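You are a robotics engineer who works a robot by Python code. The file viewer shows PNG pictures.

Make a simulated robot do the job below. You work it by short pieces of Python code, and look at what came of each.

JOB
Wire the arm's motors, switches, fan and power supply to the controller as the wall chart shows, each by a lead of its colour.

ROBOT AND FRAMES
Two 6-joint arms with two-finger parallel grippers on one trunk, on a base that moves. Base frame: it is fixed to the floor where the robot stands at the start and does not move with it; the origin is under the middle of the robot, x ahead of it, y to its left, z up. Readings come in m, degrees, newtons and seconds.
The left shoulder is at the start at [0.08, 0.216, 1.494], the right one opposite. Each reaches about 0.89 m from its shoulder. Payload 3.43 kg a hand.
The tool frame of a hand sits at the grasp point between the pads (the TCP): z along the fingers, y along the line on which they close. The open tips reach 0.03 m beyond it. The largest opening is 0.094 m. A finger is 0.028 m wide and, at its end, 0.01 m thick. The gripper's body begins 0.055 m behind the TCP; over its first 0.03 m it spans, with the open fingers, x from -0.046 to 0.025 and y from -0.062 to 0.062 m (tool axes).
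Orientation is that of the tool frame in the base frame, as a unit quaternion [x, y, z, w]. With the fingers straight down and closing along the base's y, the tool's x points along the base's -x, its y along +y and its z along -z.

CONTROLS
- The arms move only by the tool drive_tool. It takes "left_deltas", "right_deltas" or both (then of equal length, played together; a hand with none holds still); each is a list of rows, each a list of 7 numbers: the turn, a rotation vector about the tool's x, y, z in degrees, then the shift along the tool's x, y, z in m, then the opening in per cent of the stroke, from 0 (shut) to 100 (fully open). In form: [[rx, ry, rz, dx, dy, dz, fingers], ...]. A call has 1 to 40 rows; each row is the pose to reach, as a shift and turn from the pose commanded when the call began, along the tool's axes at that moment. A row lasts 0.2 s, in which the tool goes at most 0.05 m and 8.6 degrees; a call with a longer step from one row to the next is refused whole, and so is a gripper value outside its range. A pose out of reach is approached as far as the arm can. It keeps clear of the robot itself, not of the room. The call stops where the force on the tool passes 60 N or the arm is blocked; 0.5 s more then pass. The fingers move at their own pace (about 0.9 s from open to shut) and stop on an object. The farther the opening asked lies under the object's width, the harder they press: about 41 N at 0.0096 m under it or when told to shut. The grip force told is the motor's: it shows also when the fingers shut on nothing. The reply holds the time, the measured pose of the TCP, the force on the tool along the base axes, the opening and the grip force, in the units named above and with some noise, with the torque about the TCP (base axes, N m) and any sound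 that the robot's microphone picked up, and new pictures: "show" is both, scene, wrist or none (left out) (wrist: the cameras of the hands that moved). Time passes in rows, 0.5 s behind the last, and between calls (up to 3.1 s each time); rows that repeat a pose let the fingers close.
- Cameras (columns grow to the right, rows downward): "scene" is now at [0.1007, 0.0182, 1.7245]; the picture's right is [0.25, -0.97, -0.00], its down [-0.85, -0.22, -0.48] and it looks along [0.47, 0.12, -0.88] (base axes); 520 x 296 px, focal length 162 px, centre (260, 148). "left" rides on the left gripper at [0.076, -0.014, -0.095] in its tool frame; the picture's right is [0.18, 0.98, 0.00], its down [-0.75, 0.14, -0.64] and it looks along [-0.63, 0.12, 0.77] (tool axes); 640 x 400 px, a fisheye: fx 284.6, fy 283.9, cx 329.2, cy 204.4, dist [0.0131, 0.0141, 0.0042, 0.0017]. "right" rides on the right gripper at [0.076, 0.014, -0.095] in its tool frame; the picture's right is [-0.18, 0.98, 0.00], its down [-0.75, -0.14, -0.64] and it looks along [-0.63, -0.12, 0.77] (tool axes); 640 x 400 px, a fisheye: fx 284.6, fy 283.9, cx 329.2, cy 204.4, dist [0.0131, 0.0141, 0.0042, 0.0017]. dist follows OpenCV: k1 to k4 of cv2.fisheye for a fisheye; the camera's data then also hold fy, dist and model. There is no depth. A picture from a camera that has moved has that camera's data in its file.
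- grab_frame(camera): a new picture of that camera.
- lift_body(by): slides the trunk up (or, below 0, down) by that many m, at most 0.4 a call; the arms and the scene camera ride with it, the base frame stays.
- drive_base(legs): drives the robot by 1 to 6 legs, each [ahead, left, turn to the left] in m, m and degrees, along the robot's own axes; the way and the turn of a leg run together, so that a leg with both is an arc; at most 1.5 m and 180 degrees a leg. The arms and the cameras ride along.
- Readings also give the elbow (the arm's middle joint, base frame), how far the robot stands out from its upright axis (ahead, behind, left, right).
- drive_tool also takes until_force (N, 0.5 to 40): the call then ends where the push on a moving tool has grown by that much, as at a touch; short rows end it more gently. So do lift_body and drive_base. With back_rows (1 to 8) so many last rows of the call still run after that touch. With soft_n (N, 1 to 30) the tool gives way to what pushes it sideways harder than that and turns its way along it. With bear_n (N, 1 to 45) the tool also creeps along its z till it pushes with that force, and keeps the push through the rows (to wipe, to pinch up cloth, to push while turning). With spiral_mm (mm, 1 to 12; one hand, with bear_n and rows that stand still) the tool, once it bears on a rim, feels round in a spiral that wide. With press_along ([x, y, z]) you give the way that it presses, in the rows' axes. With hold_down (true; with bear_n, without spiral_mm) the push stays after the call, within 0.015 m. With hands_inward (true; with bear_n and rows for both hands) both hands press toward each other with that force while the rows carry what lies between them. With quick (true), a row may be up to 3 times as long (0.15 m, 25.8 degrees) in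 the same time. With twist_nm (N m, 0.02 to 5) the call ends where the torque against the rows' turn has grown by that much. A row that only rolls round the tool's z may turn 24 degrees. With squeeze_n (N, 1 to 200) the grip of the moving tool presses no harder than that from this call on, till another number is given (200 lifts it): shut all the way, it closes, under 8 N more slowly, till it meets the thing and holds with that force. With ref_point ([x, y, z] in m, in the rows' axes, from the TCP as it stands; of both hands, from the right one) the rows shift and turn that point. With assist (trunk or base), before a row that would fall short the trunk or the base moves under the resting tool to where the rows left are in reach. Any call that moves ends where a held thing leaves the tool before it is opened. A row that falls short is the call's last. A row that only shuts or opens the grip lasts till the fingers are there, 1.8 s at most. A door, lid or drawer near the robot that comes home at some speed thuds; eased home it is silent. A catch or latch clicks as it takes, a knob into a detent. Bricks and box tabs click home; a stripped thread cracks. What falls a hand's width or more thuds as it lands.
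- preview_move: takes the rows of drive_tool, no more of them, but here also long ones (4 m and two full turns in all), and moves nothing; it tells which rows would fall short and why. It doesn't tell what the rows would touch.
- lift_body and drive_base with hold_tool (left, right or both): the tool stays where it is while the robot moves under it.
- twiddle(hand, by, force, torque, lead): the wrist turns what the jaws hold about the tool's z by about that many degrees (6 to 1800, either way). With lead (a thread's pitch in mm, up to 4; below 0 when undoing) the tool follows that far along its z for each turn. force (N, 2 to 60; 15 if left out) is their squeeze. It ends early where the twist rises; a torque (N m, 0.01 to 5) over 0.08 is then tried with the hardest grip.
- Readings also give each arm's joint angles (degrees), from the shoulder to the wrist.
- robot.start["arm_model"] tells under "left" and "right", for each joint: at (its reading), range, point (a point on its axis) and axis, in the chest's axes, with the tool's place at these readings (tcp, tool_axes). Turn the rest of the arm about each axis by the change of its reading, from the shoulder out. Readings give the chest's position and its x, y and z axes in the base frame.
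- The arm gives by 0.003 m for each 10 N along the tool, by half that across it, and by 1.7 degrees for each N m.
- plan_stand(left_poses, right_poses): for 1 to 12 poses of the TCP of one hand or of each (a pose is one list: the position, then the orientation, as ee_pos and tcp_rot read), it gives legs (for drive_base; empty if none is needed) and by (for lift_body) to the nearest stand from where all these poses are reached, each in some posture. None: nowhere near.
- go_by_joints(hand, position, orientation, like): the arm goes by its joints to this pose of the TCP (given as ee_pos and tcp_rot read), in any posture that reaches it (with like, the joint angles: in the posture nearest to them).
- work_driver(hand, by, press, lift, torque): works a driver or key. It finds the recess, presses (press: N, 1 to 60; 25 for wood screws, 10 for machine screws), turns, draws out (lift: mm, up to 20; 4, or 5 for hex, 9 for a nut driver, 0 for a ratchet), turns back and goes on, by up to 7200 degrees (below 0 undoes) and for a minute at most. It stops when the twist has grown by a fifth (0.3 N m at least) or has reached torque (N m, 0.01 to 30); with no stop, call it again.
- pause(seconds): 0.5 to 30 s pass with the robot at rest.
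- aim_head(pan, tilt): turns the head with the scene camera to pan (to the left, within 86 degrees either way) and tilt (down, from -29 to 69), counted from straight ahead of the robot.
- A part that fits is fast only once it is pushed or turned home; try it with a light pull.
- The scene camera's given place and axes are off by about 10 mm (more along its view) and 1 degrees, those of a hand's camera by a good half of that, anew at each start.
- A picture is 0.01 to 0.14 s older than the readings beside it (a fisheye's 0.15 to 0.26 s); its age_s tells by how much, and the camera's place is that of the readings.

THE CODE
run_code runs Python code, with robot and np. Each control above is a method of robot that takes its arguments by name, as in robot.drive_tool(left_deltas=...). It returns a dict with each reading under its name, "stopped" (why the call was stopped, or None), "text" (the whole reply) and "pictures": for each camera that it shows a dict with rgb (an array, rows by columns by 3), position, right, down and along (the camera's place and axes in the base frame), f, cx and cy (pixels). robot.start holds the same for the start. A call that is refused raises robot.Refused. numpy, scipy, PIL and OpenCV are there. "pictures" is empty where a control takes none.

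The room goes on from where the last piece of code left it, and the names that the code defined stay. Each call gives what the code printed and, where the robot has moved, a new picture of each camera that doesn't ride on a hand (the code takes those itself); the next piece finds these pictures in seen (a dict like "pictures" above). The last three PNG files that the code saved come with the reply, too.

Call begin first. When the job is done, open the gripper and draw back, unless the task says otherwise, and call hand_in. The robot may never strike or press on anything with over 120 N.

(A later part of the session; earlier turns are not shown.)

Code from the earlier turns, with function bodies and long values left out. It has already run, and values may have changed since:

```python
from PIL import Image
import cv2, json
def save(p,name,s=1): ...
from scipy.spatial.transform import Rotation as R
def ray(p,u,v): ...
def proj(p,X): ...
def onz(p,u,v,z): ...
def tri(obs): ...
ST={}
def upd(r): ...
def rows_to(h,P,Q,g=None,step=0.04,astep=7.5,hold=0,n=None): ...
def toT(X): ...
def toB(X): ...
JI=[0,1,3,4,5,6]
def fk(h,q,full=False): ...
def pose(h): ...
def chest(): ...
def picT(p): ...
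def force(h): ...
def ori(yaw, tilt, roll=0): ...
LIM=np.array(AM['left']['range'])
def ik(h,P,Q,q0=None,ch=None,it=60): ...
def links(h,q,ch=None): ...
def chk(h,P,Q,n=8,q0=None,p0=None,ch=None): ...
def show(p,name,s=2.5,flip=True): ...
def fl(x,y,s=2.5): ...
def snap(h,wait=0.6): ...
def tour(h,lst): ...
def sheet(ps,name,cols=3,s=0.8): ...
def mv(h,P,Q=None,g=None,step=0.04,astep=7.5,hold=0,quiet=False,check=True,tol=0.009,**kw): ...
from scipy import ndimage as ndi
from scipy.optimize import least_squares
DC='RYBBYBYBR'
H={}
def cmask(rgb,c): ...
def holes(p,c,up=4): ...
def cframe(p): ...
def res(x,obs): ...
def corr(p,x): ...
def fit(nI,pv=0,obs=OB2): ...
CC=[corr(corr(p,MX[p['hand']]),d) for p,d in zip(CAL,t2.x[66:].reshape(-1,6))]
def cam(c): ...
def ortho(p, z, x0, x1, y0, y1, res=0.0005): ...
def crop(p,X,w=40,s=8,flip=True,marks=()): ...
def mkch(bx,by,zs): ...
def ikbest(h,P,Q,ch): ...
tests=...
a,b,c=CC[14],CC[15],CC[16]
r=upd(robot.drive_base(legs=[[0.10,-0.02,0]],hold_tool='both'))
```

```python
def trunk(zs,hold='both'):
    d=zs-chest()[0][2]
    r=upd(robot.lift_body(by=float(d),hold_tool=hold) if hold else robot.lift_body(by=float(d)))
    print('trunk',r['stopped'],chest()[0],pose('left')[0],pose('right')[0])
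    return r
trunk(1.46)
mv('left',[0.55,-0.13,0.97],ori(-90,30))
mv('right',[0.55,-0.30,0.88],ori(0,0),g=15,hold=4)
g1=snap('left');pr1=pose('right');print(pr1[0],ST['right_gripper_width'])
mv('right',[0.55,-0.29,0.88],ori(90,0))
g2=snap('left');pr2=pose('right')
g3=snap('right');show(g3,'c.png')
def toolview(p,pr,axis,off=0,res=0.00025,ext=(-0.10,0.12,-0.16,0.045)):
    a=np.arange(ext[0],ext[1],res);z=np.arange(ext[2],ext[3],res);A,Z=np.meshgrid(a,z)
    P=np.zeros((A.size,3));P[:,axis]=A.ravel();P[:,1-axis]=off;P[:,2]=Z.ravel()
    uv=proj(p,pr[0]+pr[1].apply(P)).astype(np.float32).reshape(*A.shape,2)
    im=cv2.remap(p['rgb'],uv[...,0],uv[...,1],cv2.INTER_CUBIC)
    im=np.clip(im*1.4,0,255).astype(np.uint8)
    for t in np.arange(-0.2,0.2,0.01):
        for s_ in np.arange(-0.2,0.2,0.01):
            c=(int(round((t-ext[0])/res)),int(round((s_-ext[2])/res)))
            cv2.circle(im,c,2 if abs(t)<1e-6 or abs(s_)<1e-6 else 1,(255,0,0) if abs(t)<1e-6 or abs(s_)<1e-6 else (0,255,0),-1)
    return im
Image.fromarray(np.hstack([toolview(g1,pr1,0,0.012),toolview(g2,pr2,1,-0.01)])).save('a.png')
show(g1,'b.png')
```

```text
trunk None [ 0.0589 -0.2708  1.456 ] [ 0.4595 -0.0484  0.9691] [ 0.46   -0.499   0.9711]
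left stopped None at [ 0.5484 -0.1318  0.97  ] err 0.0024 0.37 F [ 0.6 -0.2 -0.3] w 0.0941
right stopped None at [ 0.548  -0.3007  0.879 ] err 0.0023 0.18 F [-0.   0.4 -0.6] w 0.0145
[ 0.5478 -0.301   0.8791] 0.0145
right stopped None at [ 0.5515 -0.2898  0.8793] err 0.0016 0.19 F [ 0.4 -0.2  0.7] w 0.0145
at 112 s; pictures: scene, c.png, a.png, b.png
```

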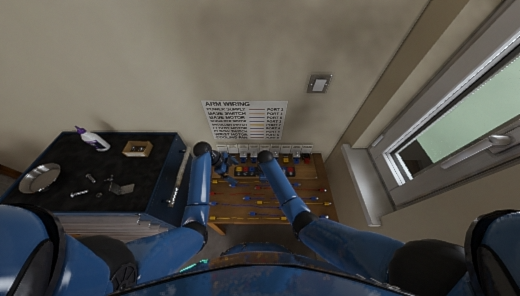

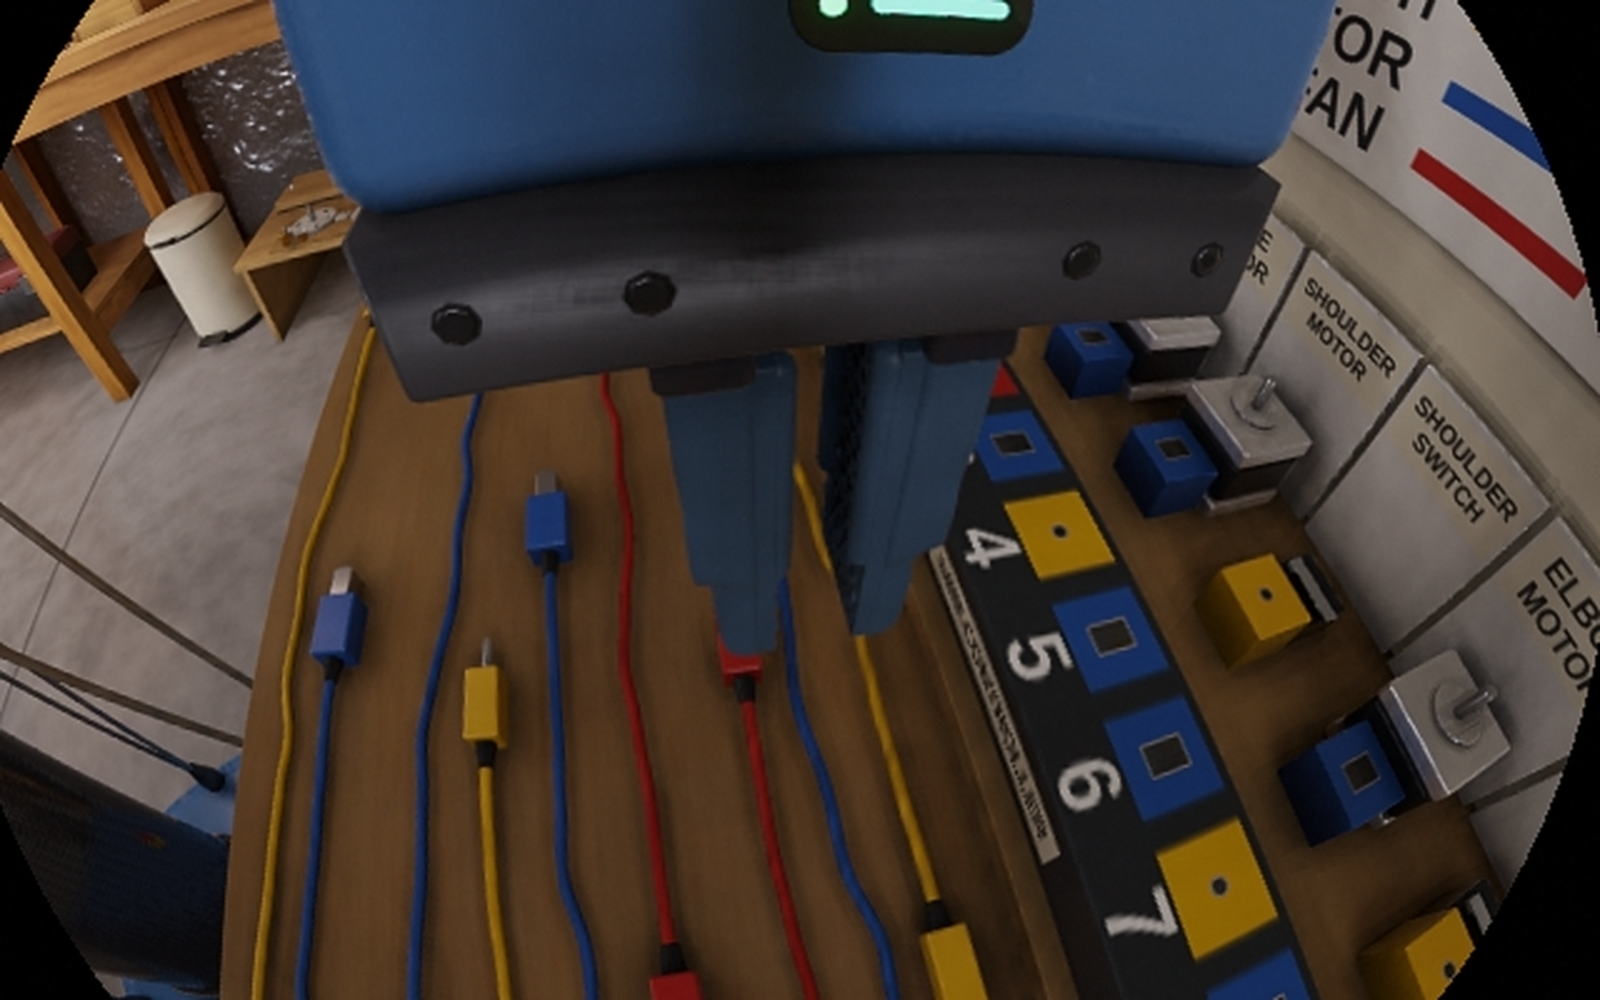

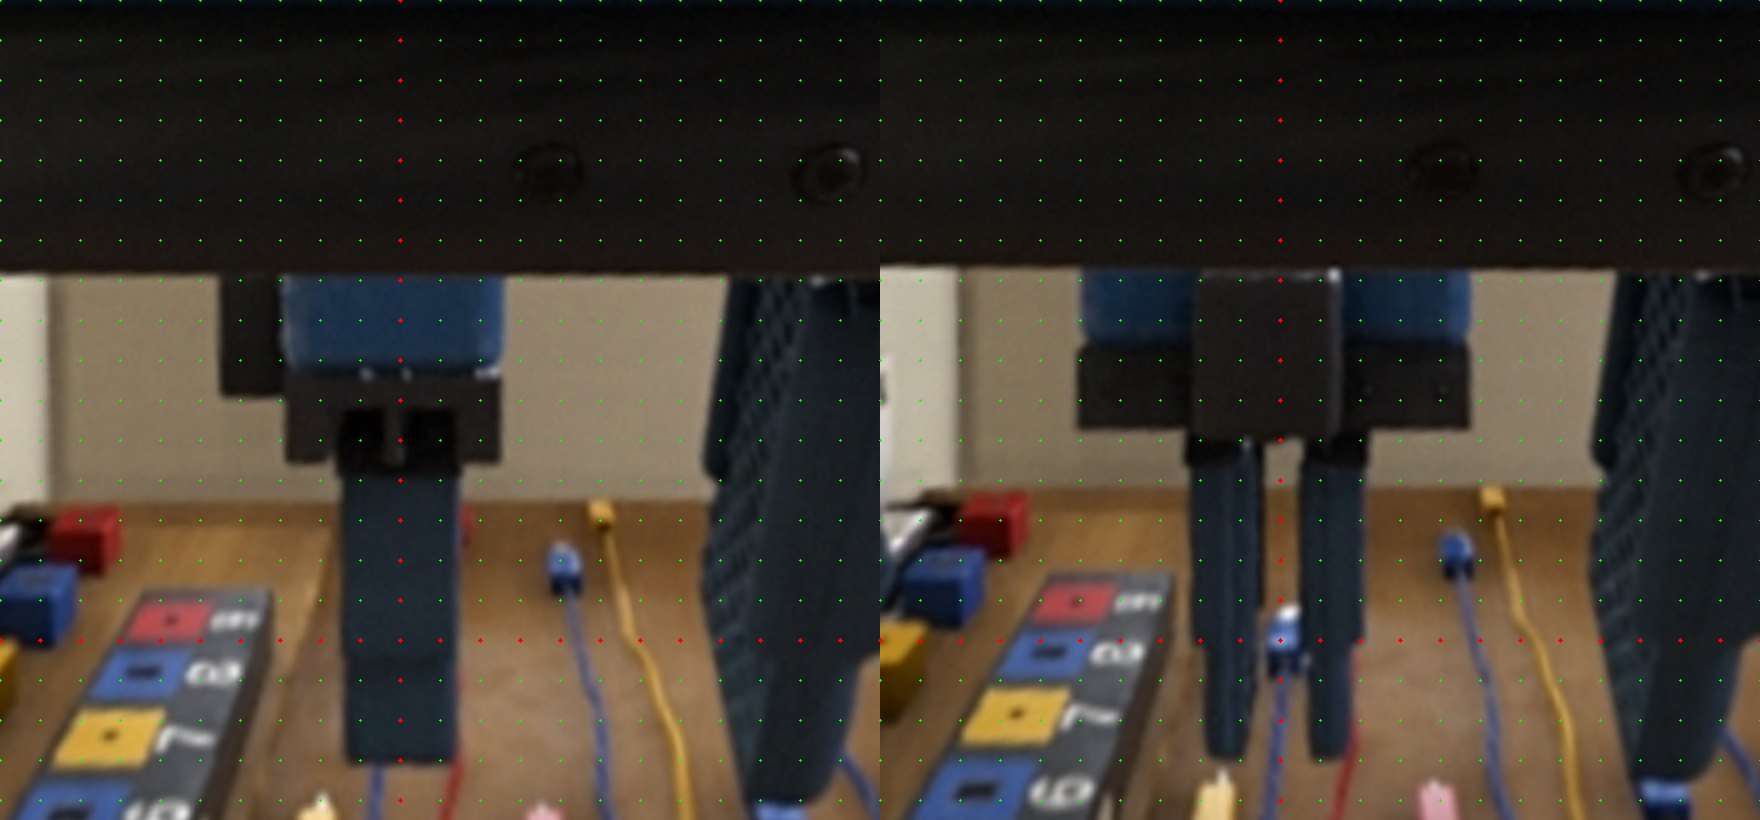

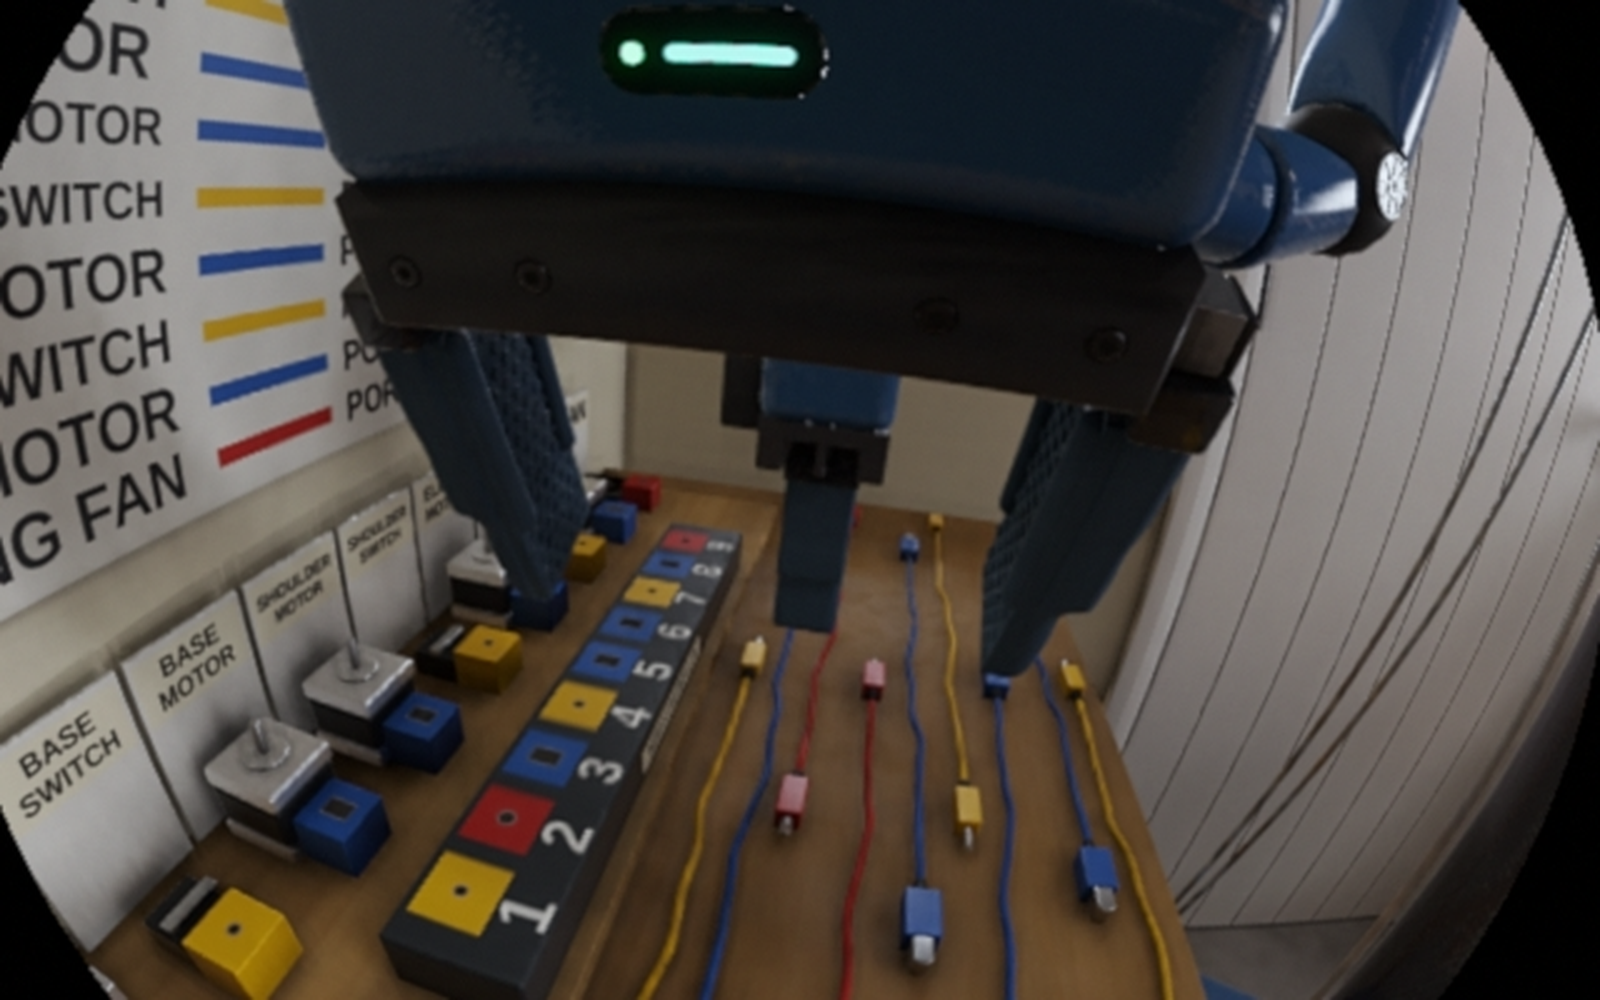

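```python
POLY={'left':[(280,0),(330,170),(335,300),(365,360),(445,525),(520,605),(560,605),(595,520),(555,345),(1030,400),(975,590),(978,680),(1025,682),(1100,620),(1195,460),(1240,425),(1262,320),(1215,230),(1295,0)],
'right':[(268,0),(335,205),(305,385),(340,450),(455,620),(530,690),(585,688),(585,560),(535,390),(1025,335),(980,505),(1020,605),(1065,605),(1140,520),(1225,345),(1262,325),(1287,180),(1345,0)]}
def vmask(h):
    m=np.full((400,640),255,np.uint8)
    pts=np.array([fl(x,y) for x,y in POLY[h]]).round().astype(np.int32)
    cv2.fillPoly(m,[pts],0);m=cv2.erode(m,np.ones((5,5),np.uint8))
    yy,xx=np.mgrid[:400,:640];m[np.hypot(xx-329,yy-204)>318]=0
    return m
VM={h:vmask(h) for h in POLY}
def mosaic(ps,z=0.768,x0=0.33,x1=0.80,y0=-0.70,y1=0.11,res=0.0005,grid=True):
    xs=np.arange(x1,x0,-res);ys=np.arange(y1,y0,-res);X,Y=np.meshgrid(xs,ys,indexing='ij')
    P=np.stack([X.ravel(),Y.ravel(),np.full(X.size,z)],1);best=np.zeros(X.shape);out=np.zeros((*X.shape,3),np.uint8)
    for p in ps:
        uv=proj(p,P).astype(np.float32).reshape(*X.shape,2)
        im=cv2.remap(p['rgb'],uv[...,0],uv[...,1],cv2.INTER_CUBIC);m=cv2.remap(VM[p['hand']],uv[...,0],uv[...,1],cv2.INTER_NEAREST)>0
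        d=P-p['position'];dn=np.linalg.norm(d,axis=1);sc=((np.abs(d[:,2])/dn)**2/dn).reshape(X.shape)*m
        k=sc>best;out[k]=im[k];best[k]=sc[k]
    out=np.clip(out*1.3,0,255).astype(np.uint8)
    if grid:
        for x in np.arange(np.ceil(x0/0.05)*0.05,x1,0.05):
            cv2.putText(out,'%.2f'%x,(2,int((x1-x)/res)+4),0,0.45,(255,255,255),1)
            for y in np.arange(np.ceil(y0/0.05)*0.05,y1,0.05): cv2.drawMarker(out,(int((y1-y)/res),int((x1-x)/res)),(0,255,0),0,6,1)
        for y in np.arange(np.ceil(y0/0.05)*0.05,y1,0.05): cv2.putText(out,'%.2f'%y,(int((y1-y)/res)-18,14),0,0.45,(255,255,255),1)
    return out
mv('left',[0.50,-0.03,0.92],ori(0,0))
mv('right',[0.50,-0.52,0.92],ori(0,0),g=100)
SV=[]
for a,b in [([0.50,-0.03,0.92],[0.50,-0.52,0.92]),([0.55,-0.14,0.90],[0.55,-0.42,0.90]),([0.44,-0.17,0.88],[0.44,-0.39,0.88]),([0.44,-0.03,0.88],[0.44,-0.55,0.88]),([0.55,0.0,0.88],[0.55,-0.57,0.88])]:
    mv('left',a,ori(0,0),quiet=True);mv('right',b,ori(0,0),quiet=True)
    SV+= [snap('left'),cam('right')]
Image.fromarray(mosaic(SV+CC)).save('a.png')
```

```text
left stopped None at [ 0.4993 -0.0308  0.9203] err 0.0011 0.68 F [0.1 0.7 0.4] w 0.0941
right stopped None at [ 0.5016 -0.5195  0.92  ] err 0.0017 0.34 F [ 0.3 -0.6  0.2] w 0.094
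at 132 s; pictures: scene, a.png
```

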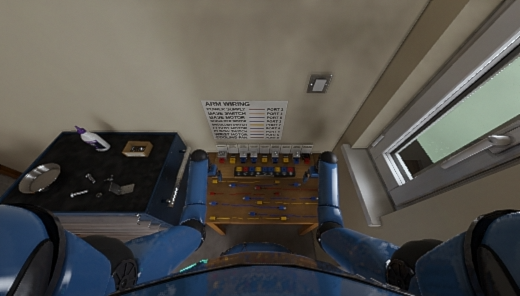

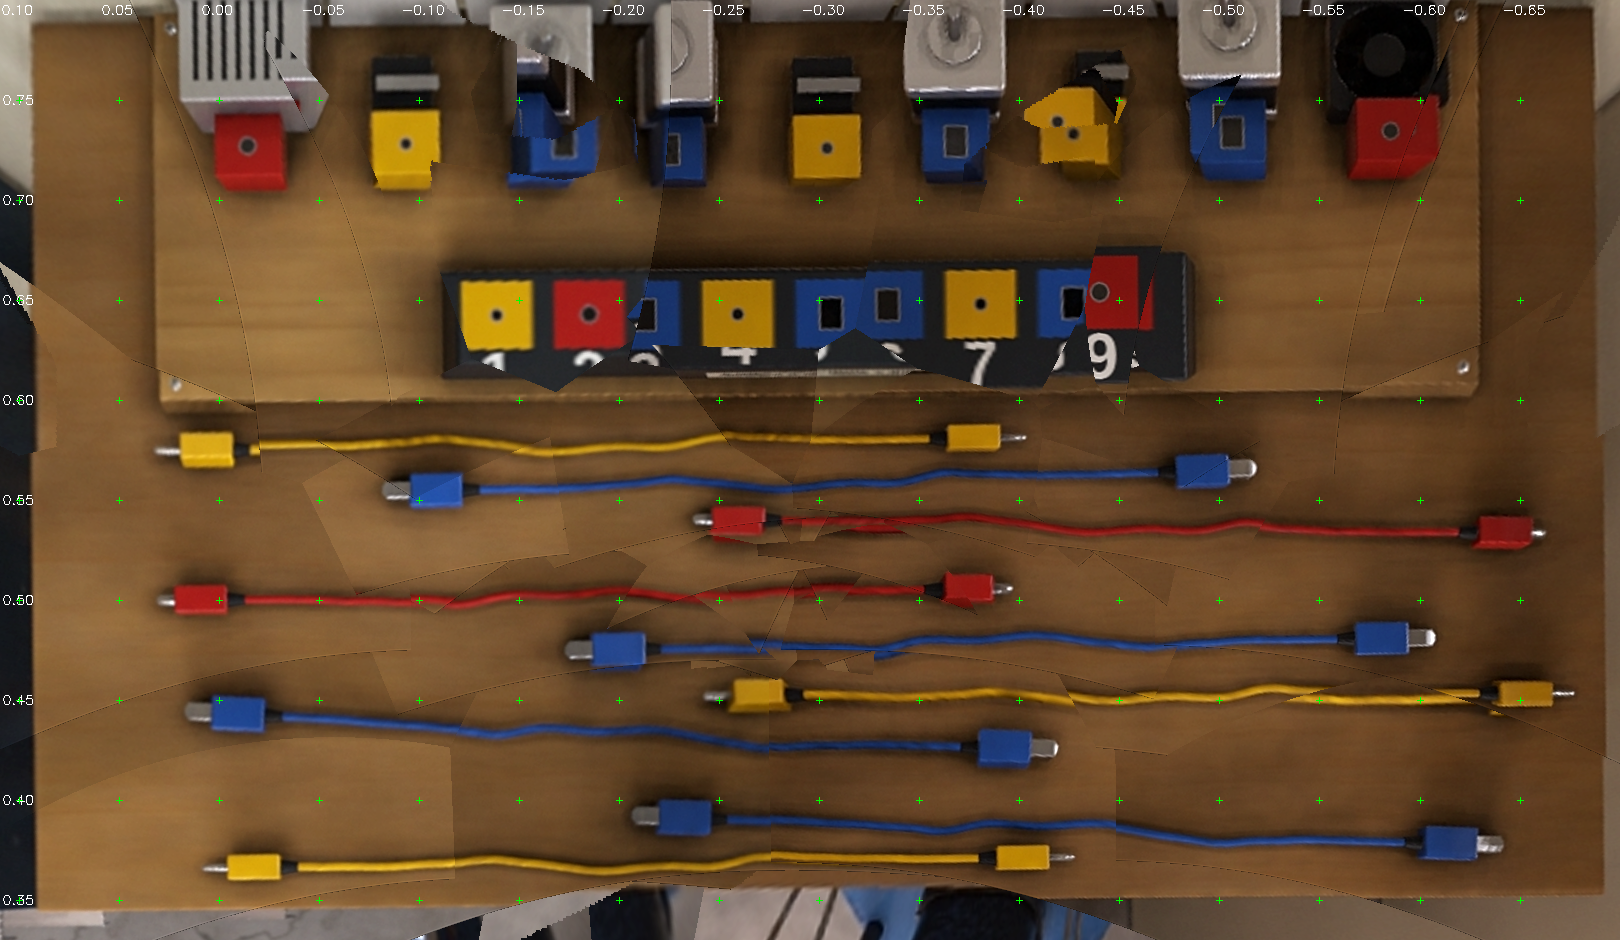

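```python
def softcol(rgb,c):
    hsv=cv2.cvtColor(rgb,cv2.COLOR_RGB2HSV).astype(int);h,s,v=hsv[...,0],hsv[...,1],hsv[...,2]
    if c=='Y': return (h>=18)&(h<=32)&(s>185)&(v>55)
    if c=='R': return ((h<=6)|(h>=168))&(s>110)&(v>45)
    if c=='B': return (h>=106)&(h<=125)&(s>110)&(v>40)
def blob(p,X,c,w=45,up=4):
    u,v=proj(p,X)[0]
    if not(10<u<630 and 10<v<390): return None
    u0=max(0,int(u)-w);v0=max(0,int(v)-w)
    a=cv2.resize(p['rgb'][v0:int(v)+w,u0:int(u)+w],None,fx=up,fy=up,interpolation=cv2.INTER_CUBIC)
    m=softcol(a,c);m=ndi.binary_opening(m,iterations=3);m=ndi.binary_fill_holes(m)
    lab,n=ndi.label(m);l=lab[int((v-v0+.5)*up),int((u-u0+.5)*up)]
    if l==0: return None
    cs,_=cv2.findContours((lab==l).astype(np.uint8),cv2.RETR_EXTERNAL,cv2.CHAIN_APPROX_NONE)
    return (cs[0][::3,0,:]+.5)/up-.5+[u0,v0]
SG=np.array([[i,j,k] for i in(-.5,.5) for j in(-.5,.5) for k in(-.5,.5)])
from scipy.spatial import ConvexHull
def hulld(p,C,Q,dim,pts):
    uv=proj(p,C+Q.apply(SG*dim));eq=ConvexHull(uv).equations
    return (pts@eq[:,:2].T+eq[:,2]).max(1)
def vis(p,X):
    u,v=proj(p,X)[0]
    if not(25<u<615 and 20<v<380): return False
    return VM[p['hand']][int(v)-14:int(v)+15,int(u)-18:int(u)+19].min()>0
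for c,X in [('Y',[0.574,0.006]),('Y',[0.581,-0.377]),('B',[0.555,-0.108]),('B',[0.564,-0.491]),('R',[0.540,-0.26]),('R',[0.506,-0.374]),('B',[0.476,-0.2]),('Y',[0.452,-0.27])]:
    X=np.r_[X,0.768];obs=[]
    for p in CC+SV:
        if np.linalg.norm(p['position']-X)<0.3 and vis(p,X):
            b=blob(p,X,c)
            if b is not None and 20<len(b)<200: obs.append((p,b))
    def res(x): return np.concatenate([hulld(p,x[:3],R.from_euler('z',x[3]),x[4:7],b+x[7+2*i:9+2*i]) for i,(p,b) in enumerate(obs)]+[x[7:]*2])
    t=least_squares(res,np.r_[X,np.pi/2,0.026,0.013,0.012,np.zeros(2*len(obs))],loss='soft_l1',f_scale=0.3,x_scale=np.r_[[1e-3]*3,0.05,[1e-3]*3,np.ones(2*len(obs))],max_nfev=30)
    print(c,len(obs),t.x[:3],round(np.degrees(t.x[3]),1),t.x[4:7],np.median(np.abs(t.fun)).round(2))
print('column',[ray(g1,*fl(*q))[0]+ray(g1,*fl(*q))[1]*(-0.27-g1['position'][1])/ray(g1,*fl(*q))[1][1] for q in[(1380,960),(1480,800),(1580,580)]])
```

```text
Y 2 [0.5751 0.0064 0.7681] 90.9 [0.0257 0.0149 0.0081] 0.28
Y 13 [ 0.581  -0.3761  0.7679] 90.7 [0.0236 0.0113 0.0112] 0.44
B 9 [ 0.5541 -0.1088  0.7692] 91.5 [0.0243 0.0153 0.0085] 0.42
B 8 [ 0.5643 -0.4908  0.7689] 91.7 [0.0235 0.0148 0.0097] 0.32
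R 10 [ 0.5391 -0.2589  0.7689] 89.2 [0.0249 0.0132 0.0107] 0.38
R 9 [ 0.5053 -0.3736  0.7689] 90.5 [0.0254 0.0134 0.0081] 0.36
B 4 [ 0.4761 -0.1979  0.7677] 91.4 [0.024  0.0149 0.0099] 0.36
Y 2 [ 0.4533 -0.269   0.7665] 90.6 [0.0232 0.0131 0.0091] 0.35
column [array([ 0.0851, -0.27  ,  0.6224]), array([ 0.1082, -0.27  ,  0.7837]), array([ 0.1266, -0.27  ,  0.9352])]
at 132 s; pictures: none, as the robot has not moved
```

```python
ZT=0.7625
BOX={'table':(0.345,0.795,-0.69,0.095,0.68,ZT),'board':(0.597,0.795,-0.63,0.03,0.7,0.7745),'ctrl':(0.611,0.666,-0.487,-0.111,0.7,0.8025),
'cards':(0.783,0.9,-0.62,0.02,0.7,0.871),'wall':(0.803,1.5,-2,2,0,3),'rwall':(-2,2,-2,-0.735,0,3),'sill':(0.27,0.75,-1,-0.69,0.92,1.02),
'cab':(0.30,0.9,0.205,0.95,0,0.975),'handle':(0.33,0.78,0.135,0.21,0.88,0.96),'supply':(0.731,0.78,-0.047,0.010,0.7,0.806),'fan':(0.737,0.785,-0.602,-0.552,0.7,0.80)}
for i in range(1,10):
    X=H['D%d'%i];BOX['D%d'%i]=(X[0]-.015,X[0]+.015,X[1]-.015,X[1]+.015,0.7,X[2])
    if DC[i-1]=='B':
        BOX['M%d'%i]=(X[0]+.015,X[0]+.058,X[1]-.022,X[1]+.022,0.7,0.812);BOX['S%d'%i]=(X[0]+.032,X[0]+.04,X[1]-.004,X[1]+.004,0.7,0.833)
def boxpts(x0,x1,y0,y1,z0,z1,d=0.007):
    g=[np.linspace(a,b,max(2,int(np.ceil((b-a)/d))+1)) for a,b in((x0,x1),(y0,y1),(z0,z1))]
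    P=np.stack(np.meshgrid(*g,indexing='ij'),-1)
    m=np.ones(P.shape[:3],bool);m[1:-1,1:-1,1:-1]=False
    return P[m]
BODY=np.vstack([boxpts(-.026,.026,-.05,.05,-.14,-.052),boxpts(-.046,-.025,-.02,.02,-.14,-.057)])
def handpts(h,w):
    f=np.vstack([boxpts(-.014,.014,w/2,w/2+.0105,0,.03,.004),boxpts(-.014,.014,w/2,w/2+.016,-.052,0)])
    sy=-0.014 if h=='left' else 0.016
    return {'finger':np.vstack([f,f*[1,-1,1]]),'body':BODY,'cam':boxpts(0.066,0.10,sy-.018,sy+.018,-.125,-.088)}
def bdist(P,b):
    lo=np.array(b[0::2]);hi=np.array(b[1::2]);d=np.maximum(lo-P,P-hi)
    return np.linalg.norm(np.maximum(d,0),axis=1)+np.minimum(d.max(1),0)
def clear(h,P,Q,w=0.02,q=None,ch=None):
    out=[]
    parts={k:(np.array(P)+Q.apply(v),0) for k,v in handpts(h,w).items()}
    parts['wrist']=(np.array(P)+Q.apply([[0,0,z] for z in np.arange(-0.16,-0.22,-0.015)]),0.05)
    if q is not None:
        s_,e_,w_,t_=links(h,q,ch);parts['arm']=(np.vstack([np.linspace(e_,w_,10),np.linspace(s_,e_,10)]),0.06)
    for k,(pts,rad) in parts.items():
        d,n=min((bdist(pts,b).min()-rad,n) for n,b in BOX.items());out.append((round(float(d),4),k,n))
    return sorted(out)
def pathclear(h,P,Q,w,n=10,p0=None):
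    p,q=pose(h) if p0 is None else p0;rv=(q.inv()*Q).as_rotvec();qq=None;worst=(9,)
    for i in range(1,n+1):
        Pi=p+(np.array(P)-p)*i/n;Qi=q*R.from_rotvec(rv*i/n);qq,e,m=ik(h,Pi,Qi,qq)
        worst=min(worst,clear(h,Pi,Qi,w,qq)[0])
    return worst
def go(h,P,Q=None,g=None,minc=0.004,**kw):
    if Q is None: Q=pose(h)[1]
    w=max(ST[h+'_gripper_width'],0) if g is None else max(ST[h+'_gripper_width'],g*0.00094)
    c=pathclear(h,P,Q,w)
    if c[0]<minc: raise RuntimeError(f'{h} too near {c}')
    return mv(h,P,Q,g,**kw)
AL=60
def pickpose(C,yawp,al=AL,back=0.003,zlow=ZT+0.001):
    # C: middle of the plug's body; yawp: heading of its pin (deg); the fingers' lowest corner lies 'back' behind the middle
    Q=ori(yawp+180,-al);a=np.array([np.cos(np.radians(yawp)),np.sin(np.radians(yawp)),0])
    corner=np.r_[C[:2],zlow]-a*back
    return corner-Q.apply([-0.014,0,0.03]),Q
def inspose(X,yaw,tip,ax=None,dz=0):
    if ax is None: ax=np.array([np.cos(np.radians(AL)),0,np.sin(np.radians(AL))])
    Q=ori(yaw,np.degrees(np.arctan2(ax[0],ax[2])))
    return np.array(X)+[0,0,dz]-Q.apply(tip),Q
C=np.array([0.575,0.006,0.7685]);Pp,Qp=pickpose(C,90.9);tip=Qp.inv().apply(C+[0,0.026,0]-Pp);print(Pp,tip,Qp.as_matrix())
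print(clear('right',Pp,Qp,0.019))
seq=[(Pp,Qp),(Pp+[0,0,0.07],Qp),inspose([0.6,-0.05,0.86],-60,tip),inspose(H['D2'],0,tip,dz=0.03),inspose(H['D2'],0,tip,dz=-0.013),inspose(H['P1'],0,tip,dz=-0.013)]
print(clear('right',*seq[4],0.012),clear('right',*seq[5],0.012))
for h in('left','right'):
 for bx,by in((0.06,-0.27),(0.06,-0.15),(0.12,-0.2)):
  for zs in(1.27,1.33,1.39):
    print(h,bx,by,zs,[int(ikbest(h,P,Q,mkch(bx,by,zs))[0]) for P,Q in seq])
```

```text
[ 0.5753 -0.016   0.7906] [0.0048 0.0004 0.0526] [[-0.0079  0.9999 -0.0136]
 [ 0.4999  0.0157  0.8659]
 [ 0.866  -0.     -0.5   ]]
[(0.001, 'finger', 'table'), (0.0048, 'body', 'board'), (0.0259, 'wrist', 'ctrl'), (0.1035, 'cam', 'ctrl')]
[(0.0041, 'finger', 'D2'), (0.0611, 'body', 'ctrl'), (0.0739, 'cam', 'ctrl'), (0.119, 'wrist', 'ctrl')] [(0.0019, 'finger', 'ctrl'), (0.0759, 'body', 'ctrl'), (0.1011, 'cam', 'table'), (0.136, 'wrist', 'ctrl')]
left 0.06 -0.27 1.27 [9, 3, 1, 27, 34, 29]
left 0.06 -0.27 1.33 [16, 8, 9, 37, 45, 40]
left 0.06 -0.27 1.39 [26, 15, 18, 48, 56, 50]
left 0.06 -0.15 1.27 [1, -5, 7, 28, 35, 29]
left 0.06 -0.15 1.33 [11, 0, 16, 38, 45, 39]
left 0.06 -0.15 1.39 [-52, 9, 25, 48, 56, 49]
left 0.12 -0.2 1.27 [-1, -7, 1, 23, 31, 26]
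left 0.12 -0.2 1.33 [5, -2, 11, 34, 41, 37]
left 0.12 -0.2 1.39 [15, 4, 20, 44, 52, 47]
right 0.06 -0.27 1.27 [47, 49, -51, 38, 43, 32]
right 0.06 -0.27 1.33 [8, 50, -53, 39, 18, 41]
right 0.06 -0.27 1.39 [-53, 25, -55, -50, -53, 52]
right 0.06 -0.15 1.27 [43, 36, 1, 31, 37, 29]
right 0.06 -0.15 1.33 [49, 42, 9, 40, 48, 39]
right 0.06 -0.15 1.39 [-50, 48, 19, 51, 45, 49]
right 0.12 -0.2 1.27 [49, 42, -2, 26, 33, 25]
right 0.12 -0.2 1.33 [56, 48, 5, 36, 43, 35]
right 0.12 -0.2 1.39 [38, 55, 16, 46, 53, 45]
at 132 s; pictures: none, as the robot has not moved
```

```python
def base(bx,by,hold='both'):
    c=chest()[0];hd=np.radians(ST['robot x, y, heading'][2]-40)
    d=R.from_euler('z',-hd).apply([bx-c[0],by-c[1],0])
    kw=dict(hold_tool=hold) if hold else {}
    r=upd(robot.drive_base(legs=[[float(d[0]),float(d[1]),0]],**kw));print('base',r['stopped'],chest()[0],pose('left')[0],pose('right')[0]);return r
go('left',[0.49,0.02,0.93],ori(0,35));go('right',[0.55,-0.35,0.90],ori(0,15))
trunk(1.37);base(0.12,-0.20)
go('right',[0.55,-0.20,0.88],ori(-60,-20),g=10)
Pt,Qt=pickpose([0.535,-0.01],90.9)
go('right',Pt+[0,0,0.06],Qt)
go('right',Pt+[0,0,0.010],Qt)
r=mv('right',Pt+[0,0,-0.006],Qt,step=0.002,until_force=2.5)
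print(r['text'])
p,q=pose('right');print('corner',p+q.apply([-0.014,0,0.03]),force('right'))
mv('right',Pt+[0,0,0.03],Qt)
show(snap('left'),'a.png')
```

```text
left stopped None at [0.4895 0.0222 0.929 ] err 0.0025 0.1 F [0.3 0.8 0.1] w 0.0941
right stopped None at [ 0.5503 -0.3516  0.8968] err 0.0036 0.42 F [-0.   0.6 -0.2] w 0.094
trunk None [ 0.0591 -0.2706  1.3731] [0.4887 0.0206 0.9295] [ 0.5508 -0.3508  0.8961]
base None [ 0.119  -0.2018  1.373 ] [0.489  0.0207 0.929 ] [ 0.5523 -0.3507  0.8973]
right stopped None at [ 0.5491 -0.1997  0.8786] err 0.0017 0.36 F [ 0.2 -0.6 -0.3] w 0.0101
right stopped None at [ 0.5361 -0.0335  0.849 ] err 0.0024 0.38 F [-0.1 -0.2  0.1] w 0.0101
right stopped None at [ 0.5376 -0.032   0.8016] err 0.0024 0.37 F [-0.1 -0.1  0.7] w 0.0101
right stopped stopped in row 9 (right hand): the force on the tool changed by as much as was asked; the commanded pose now lies on the row's line, as far along as the tool got at [ 0.5344 -0.0317  0.7872] err 0.0027 0.42 F [ 0.6 -0.5  1.2] w 0.0101
clock: 147.8
left_ee_pos: [0.3615, 0.3305, 0.9285]
left_tcp_rot: [-0.325, 0.897, 0.103, 0.282]
left_wrist_force: [0.0, 0.6, -0.1]
left_torque: [0.0, 0.0, 0.01]
left_gripper_width: 0.0941
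left_gripper_force: 0.0
left_joint angles: [2.0, -28.6, 0.0, 135.9, 1.3, -72.4, -2.3]
left_elbow: [0.0389, 0.0443, 1.0365]
right_ee_pos: [0.4298, 0.3192, 0.7872]
right_tcp_rot: [0.362, 0.787, 0.21, -0.453]
right_wrist_force: [0.8, 0.0, 1.2]
right_torque: [0.01, 0.01, 0.0]
right_gripper_width: 0.0101
right_gripper_force: 0.0
right_joint angles: [-31.7, 10.6, 0.0, 61.2, 65.6, -54.2, 88.2]
right_elbow: [0.4552, -0.0931, 1.0294]
right joints allow a turn about the tool's z of: [80.0, -260.0]
trunk travel left (down, up): [-0.705, 0.135]
robot x, y, heading: [0.2243, -0.0789, 40.2]
stands out: [0.462, 0.41, 0.318, 0.345]
chest position: [0.2216, -0.076, 1.3725]
chest axes: [[0.7643, 0.6449, 0.0], [-0.6449, 0.7643, 0.0], [0.0, 0.0, 1.0]]
head pan, tilt: [0.0, 54.9]
stopped in row 9 (right hand): the force on the tool changed by as much as was asked; the commanded pose now lies on the row's line, as far along as the tool got
corner [ 0.5343 -0.0128  0.76  ] [ 0.6128 -0.5142  1.2   ]
right stopped None at [ 0.5351 -0.0322  0.8203] err 0.0005 0.56 F [-0.5  0.6 -0.5] w 0.0101
at 149 s; pictures: scene, a.png
```

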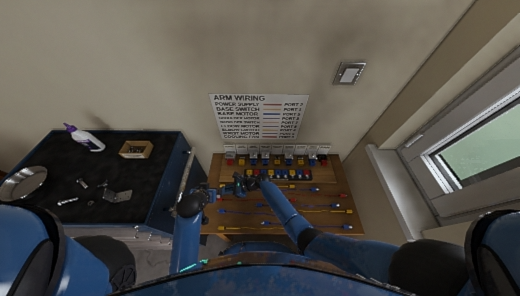

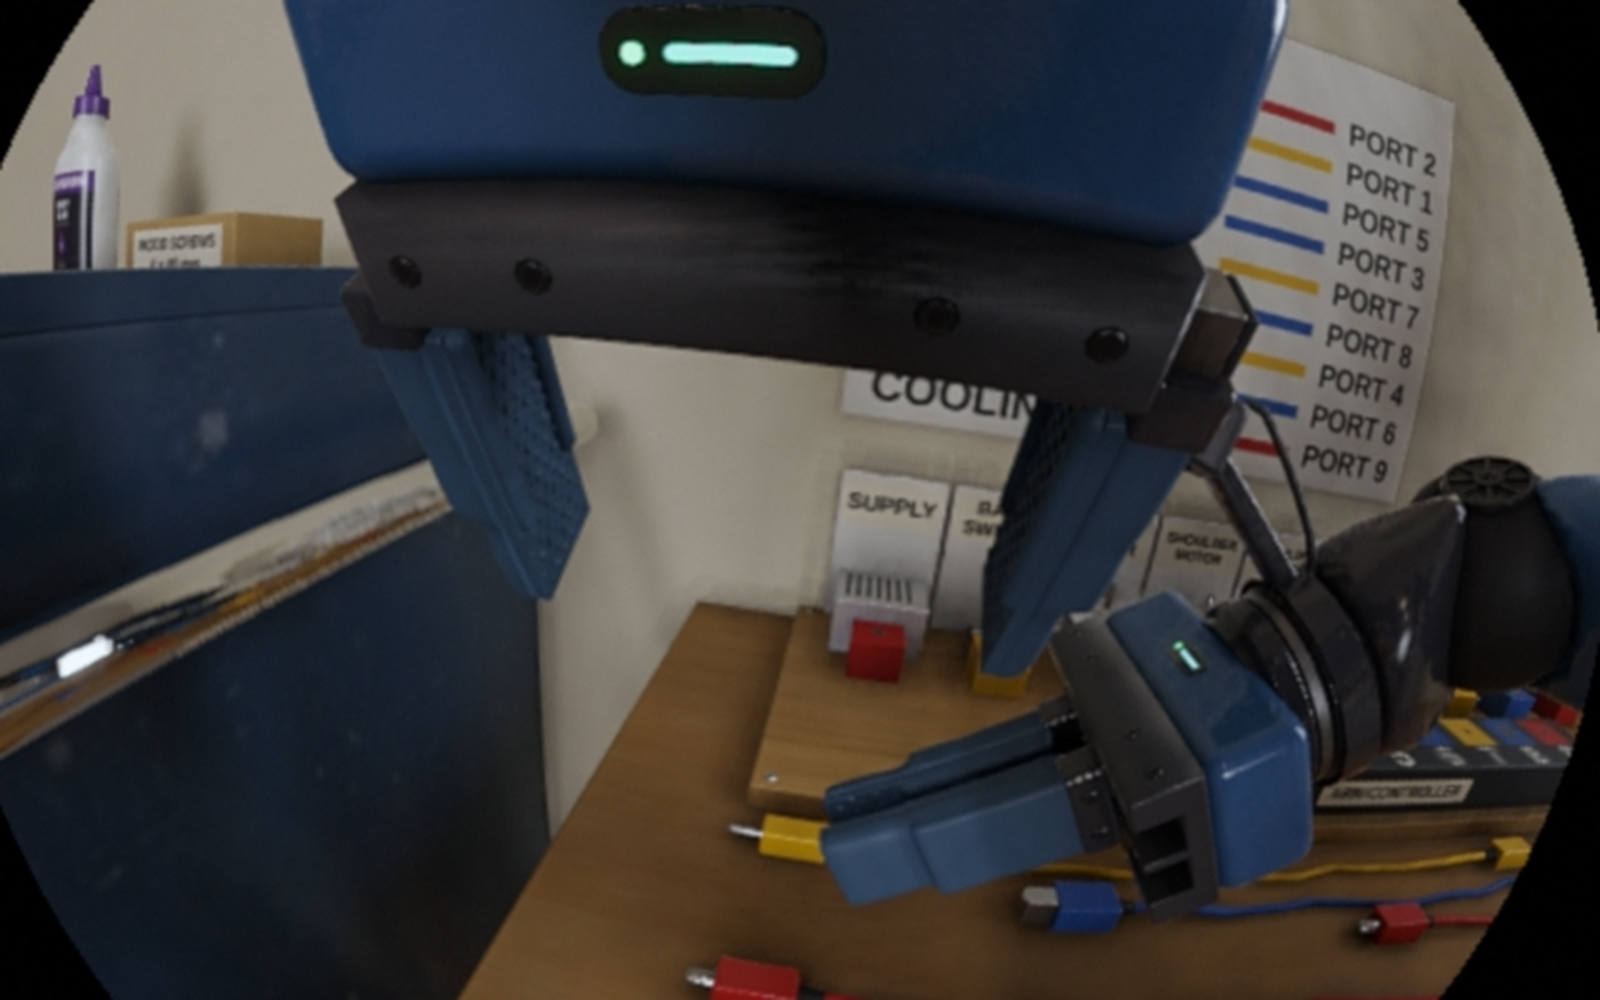

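```python
DIM={'Y':np.array([0.0255,0.012,0.012]),'R':np.array([0.0255,0.0135,0.012]),'B':np.array([0.0255,0.0155,0.012])}
PIN={'Y':0.0135,'R':0.0095,'B':0.014}
def fine(h,P,Q,tol=0.0006,n=3,**kw):
    for i in range(n):
        p,q=pose(h)
        if np.linalg.norm(p-P)<tol and np.degrees((q.inv()*Q).magnitude())<0.4: break
        mv(h,P,Q,quiet=True,hold=1,**kw)
    return pose(h)[0]-P
def drawbox(a,p,C,Q,dim,u0,v0,s,col=(0,255,0)):
    uv=(proj(p,C+Q.apply(SG*dim))-[u0,v0]+.5)*s
    for i in range(8):
        for j in range(i):
            if np.abs(SG[i]-SG[j]).sum()==1: cv2.line(a,tuple(uv[i].astype(int)),tuple(uv[j].astype(int)),col,1,cv2.LINE_AA)
def view(p,X,w=60,s=6,boxes=(),marks=(),gain=1.3):
    u,v=proj(p,X)[0];u0=int(round(u))-w;v0=int(round(v))-w
    a=cv2.copyMakeBorder(p['rgb'],400,400,400,400,cv2.BORDER_CONSTANT)[v0+400:v0+400+2*w,u0+400:u0+400+2*w]
    a=np.clip(cv2.resize(a,None,fx=s,fy=s,interpolation=cv2.INTER_CUBIC)*gain,0,255).astype(np.uint8)
    for C,Q,dim in boxes: drawbox(a,p,C,Q,dim,u0,v0,s)
    for k,M in enumerate(marks):
        m=(proj(p,M)[0]-[u0,v0]+.5)*s;cv2.drawMarker(a,(int(m[0]),int(m[1])),[(0,255,0),(255,0,255),(0,255,255)][k%3],0,9,1)
    return a[::-1,::-1]
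def plugfit(p,C,yaw,c,z=0.7685):
    C=np.r_[C[:2],z];b=blob(p,C,c,w=60)
    t=least_squares(lambda x:hulld(p,np.r_[x[:2],z],R.from_euler('z',x[2]),DIM[c],b),np.r_[C[:2],np.radians(yaw)],loss='cauchy',f_scale=0.7,x_scale=[1e-3,1e-3,0.05])
    C=np.r_[t.x[:2],z];print('plug',C,round(np.degrees(t.x[2]),1),'res',np.median(np.abs(t.fun)).round(2))
    return C,np.degrees(t.x[2])
def pv(p,C,yaw,c,**kw):
    Q=R.from_euler('z',yaw,degrees=True)
    return view(p,C,boxes=[(C,Q,DIM[c])],marks=[C+Q.apply([DIM[c][0]/2+PIN[c],0,0])],**kw)
Pp,Qp=pickpose(C,90.9,zlow=0.7615)
go('right',Pp+[0,-0.022,0.028],Qp,g=24,hold=2)
p=snap('right');pl=cam('left')
C1,y1=plugfit(p,C,90.9,'Y');C2,y2=plugfit(pl,C,90.9,'Y')
Image.fromarray(np.hstack([pv(p,C1,y1,'Y'),pv(pl,C1,y1,'Y',w=40,s=9)])).save('a.png');show(p,'b.png',2)
```

```text
right stopped None at [ 0.5743 -0.0378  0.8161] err 0.0012 0.28 F [ 0.7 -0.2  0.1] w 0.0222
plug [0.5775 0.0062 0.7685] 97.7 res 1.05
plug [0.5752 0.0075 0.7685] 90.9 res 0.4
at 151 s; pictures: scene, a.png, b.png
```

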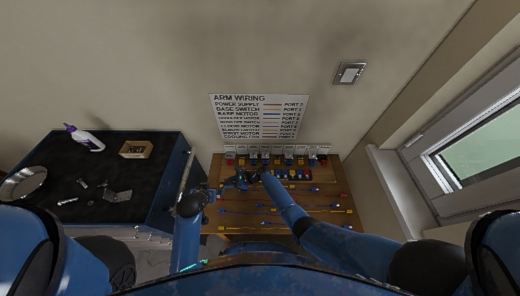

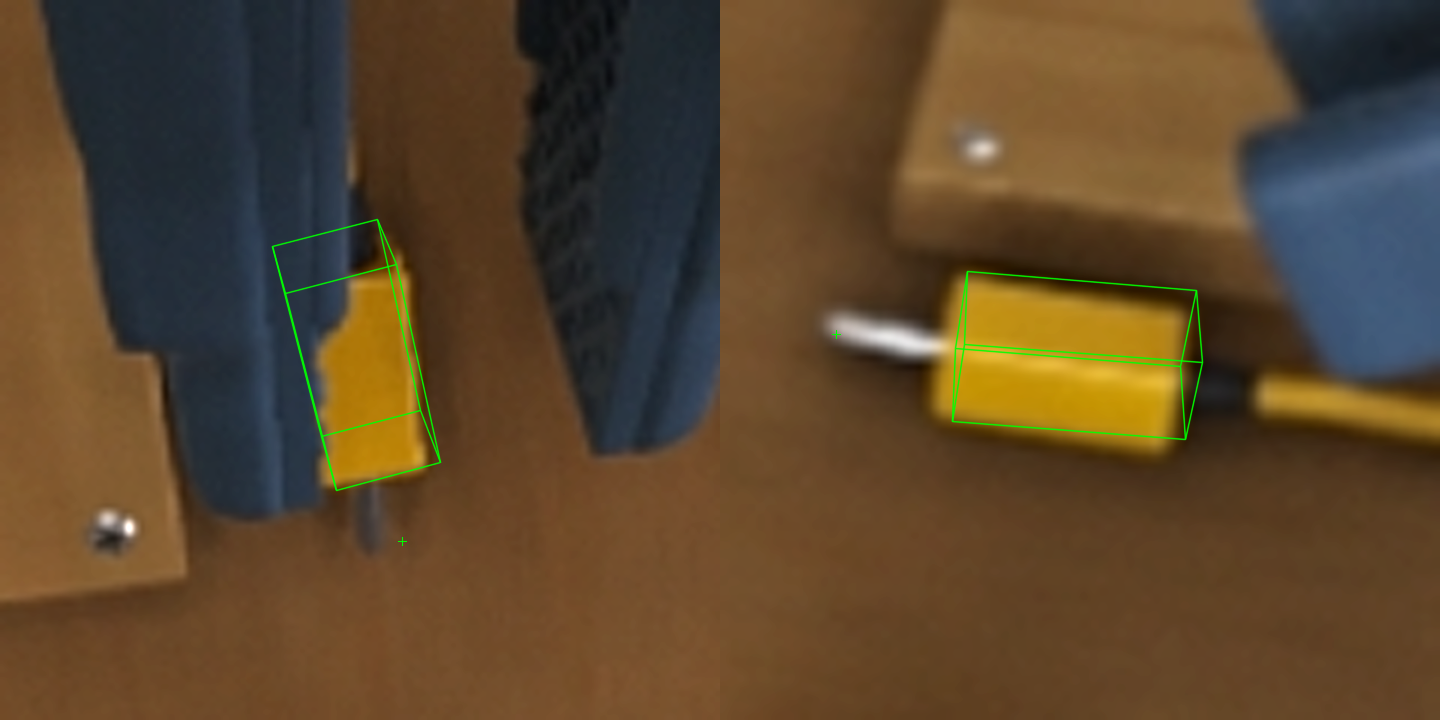

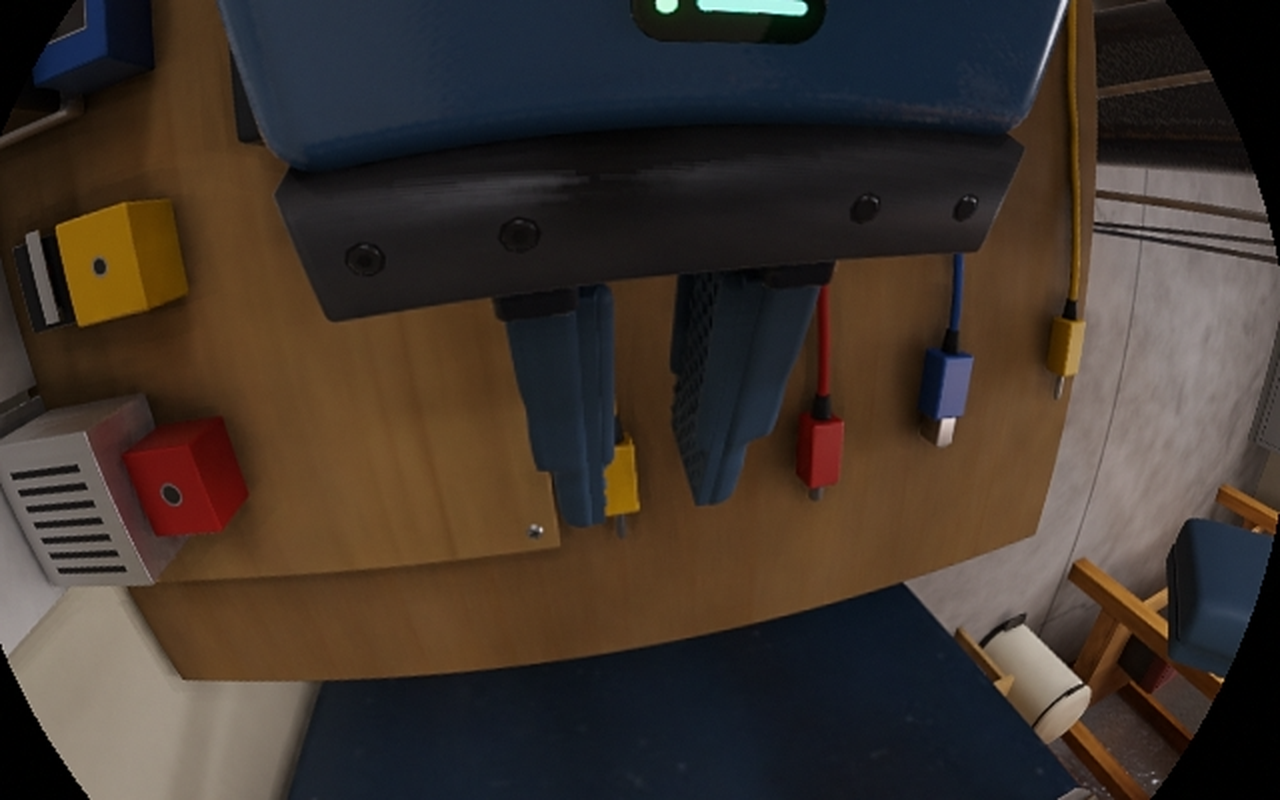

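```python
C=np.array([0.5752,0.007,0.7685]);Pp,Qp=pickpose(C,90.9,zlow=0.7612)
mv('right',Pp+[-0.0007,0,0.016],Qp,g=20,hold=3)
print(fine('right',Pp+[-0.0007,0,0.016],Qp))
r=mv('right',Pp+[-0.0007,0,0],Qp,step=0.003,until_force=3)
print(pose('right')[0]-Pp)
p=snap('right');pl=cam('left')
Image.fromarray(np.hstack([pv(p,C,90.9,'Y'),pv(pl,C,90.9,'Y',w=40,s=9)])).save('a.png')
```

```text
right stopped None at [ 0.5745 -0.0139  0.8061] err 0.0021 0.57 F [-0.2 -0.1  0.6] w 0.0192
[-0.0005 -0.0021 -0.0019]
right stopped None at [ 0.5768 -0.0145  0.7876] err 0.0022 0.49 F [-0.5  0.6  1.1] w 0.0191
[ 0.0013  0.0005 -0.0007]
at 156 s; pictures: scene, a.png
```

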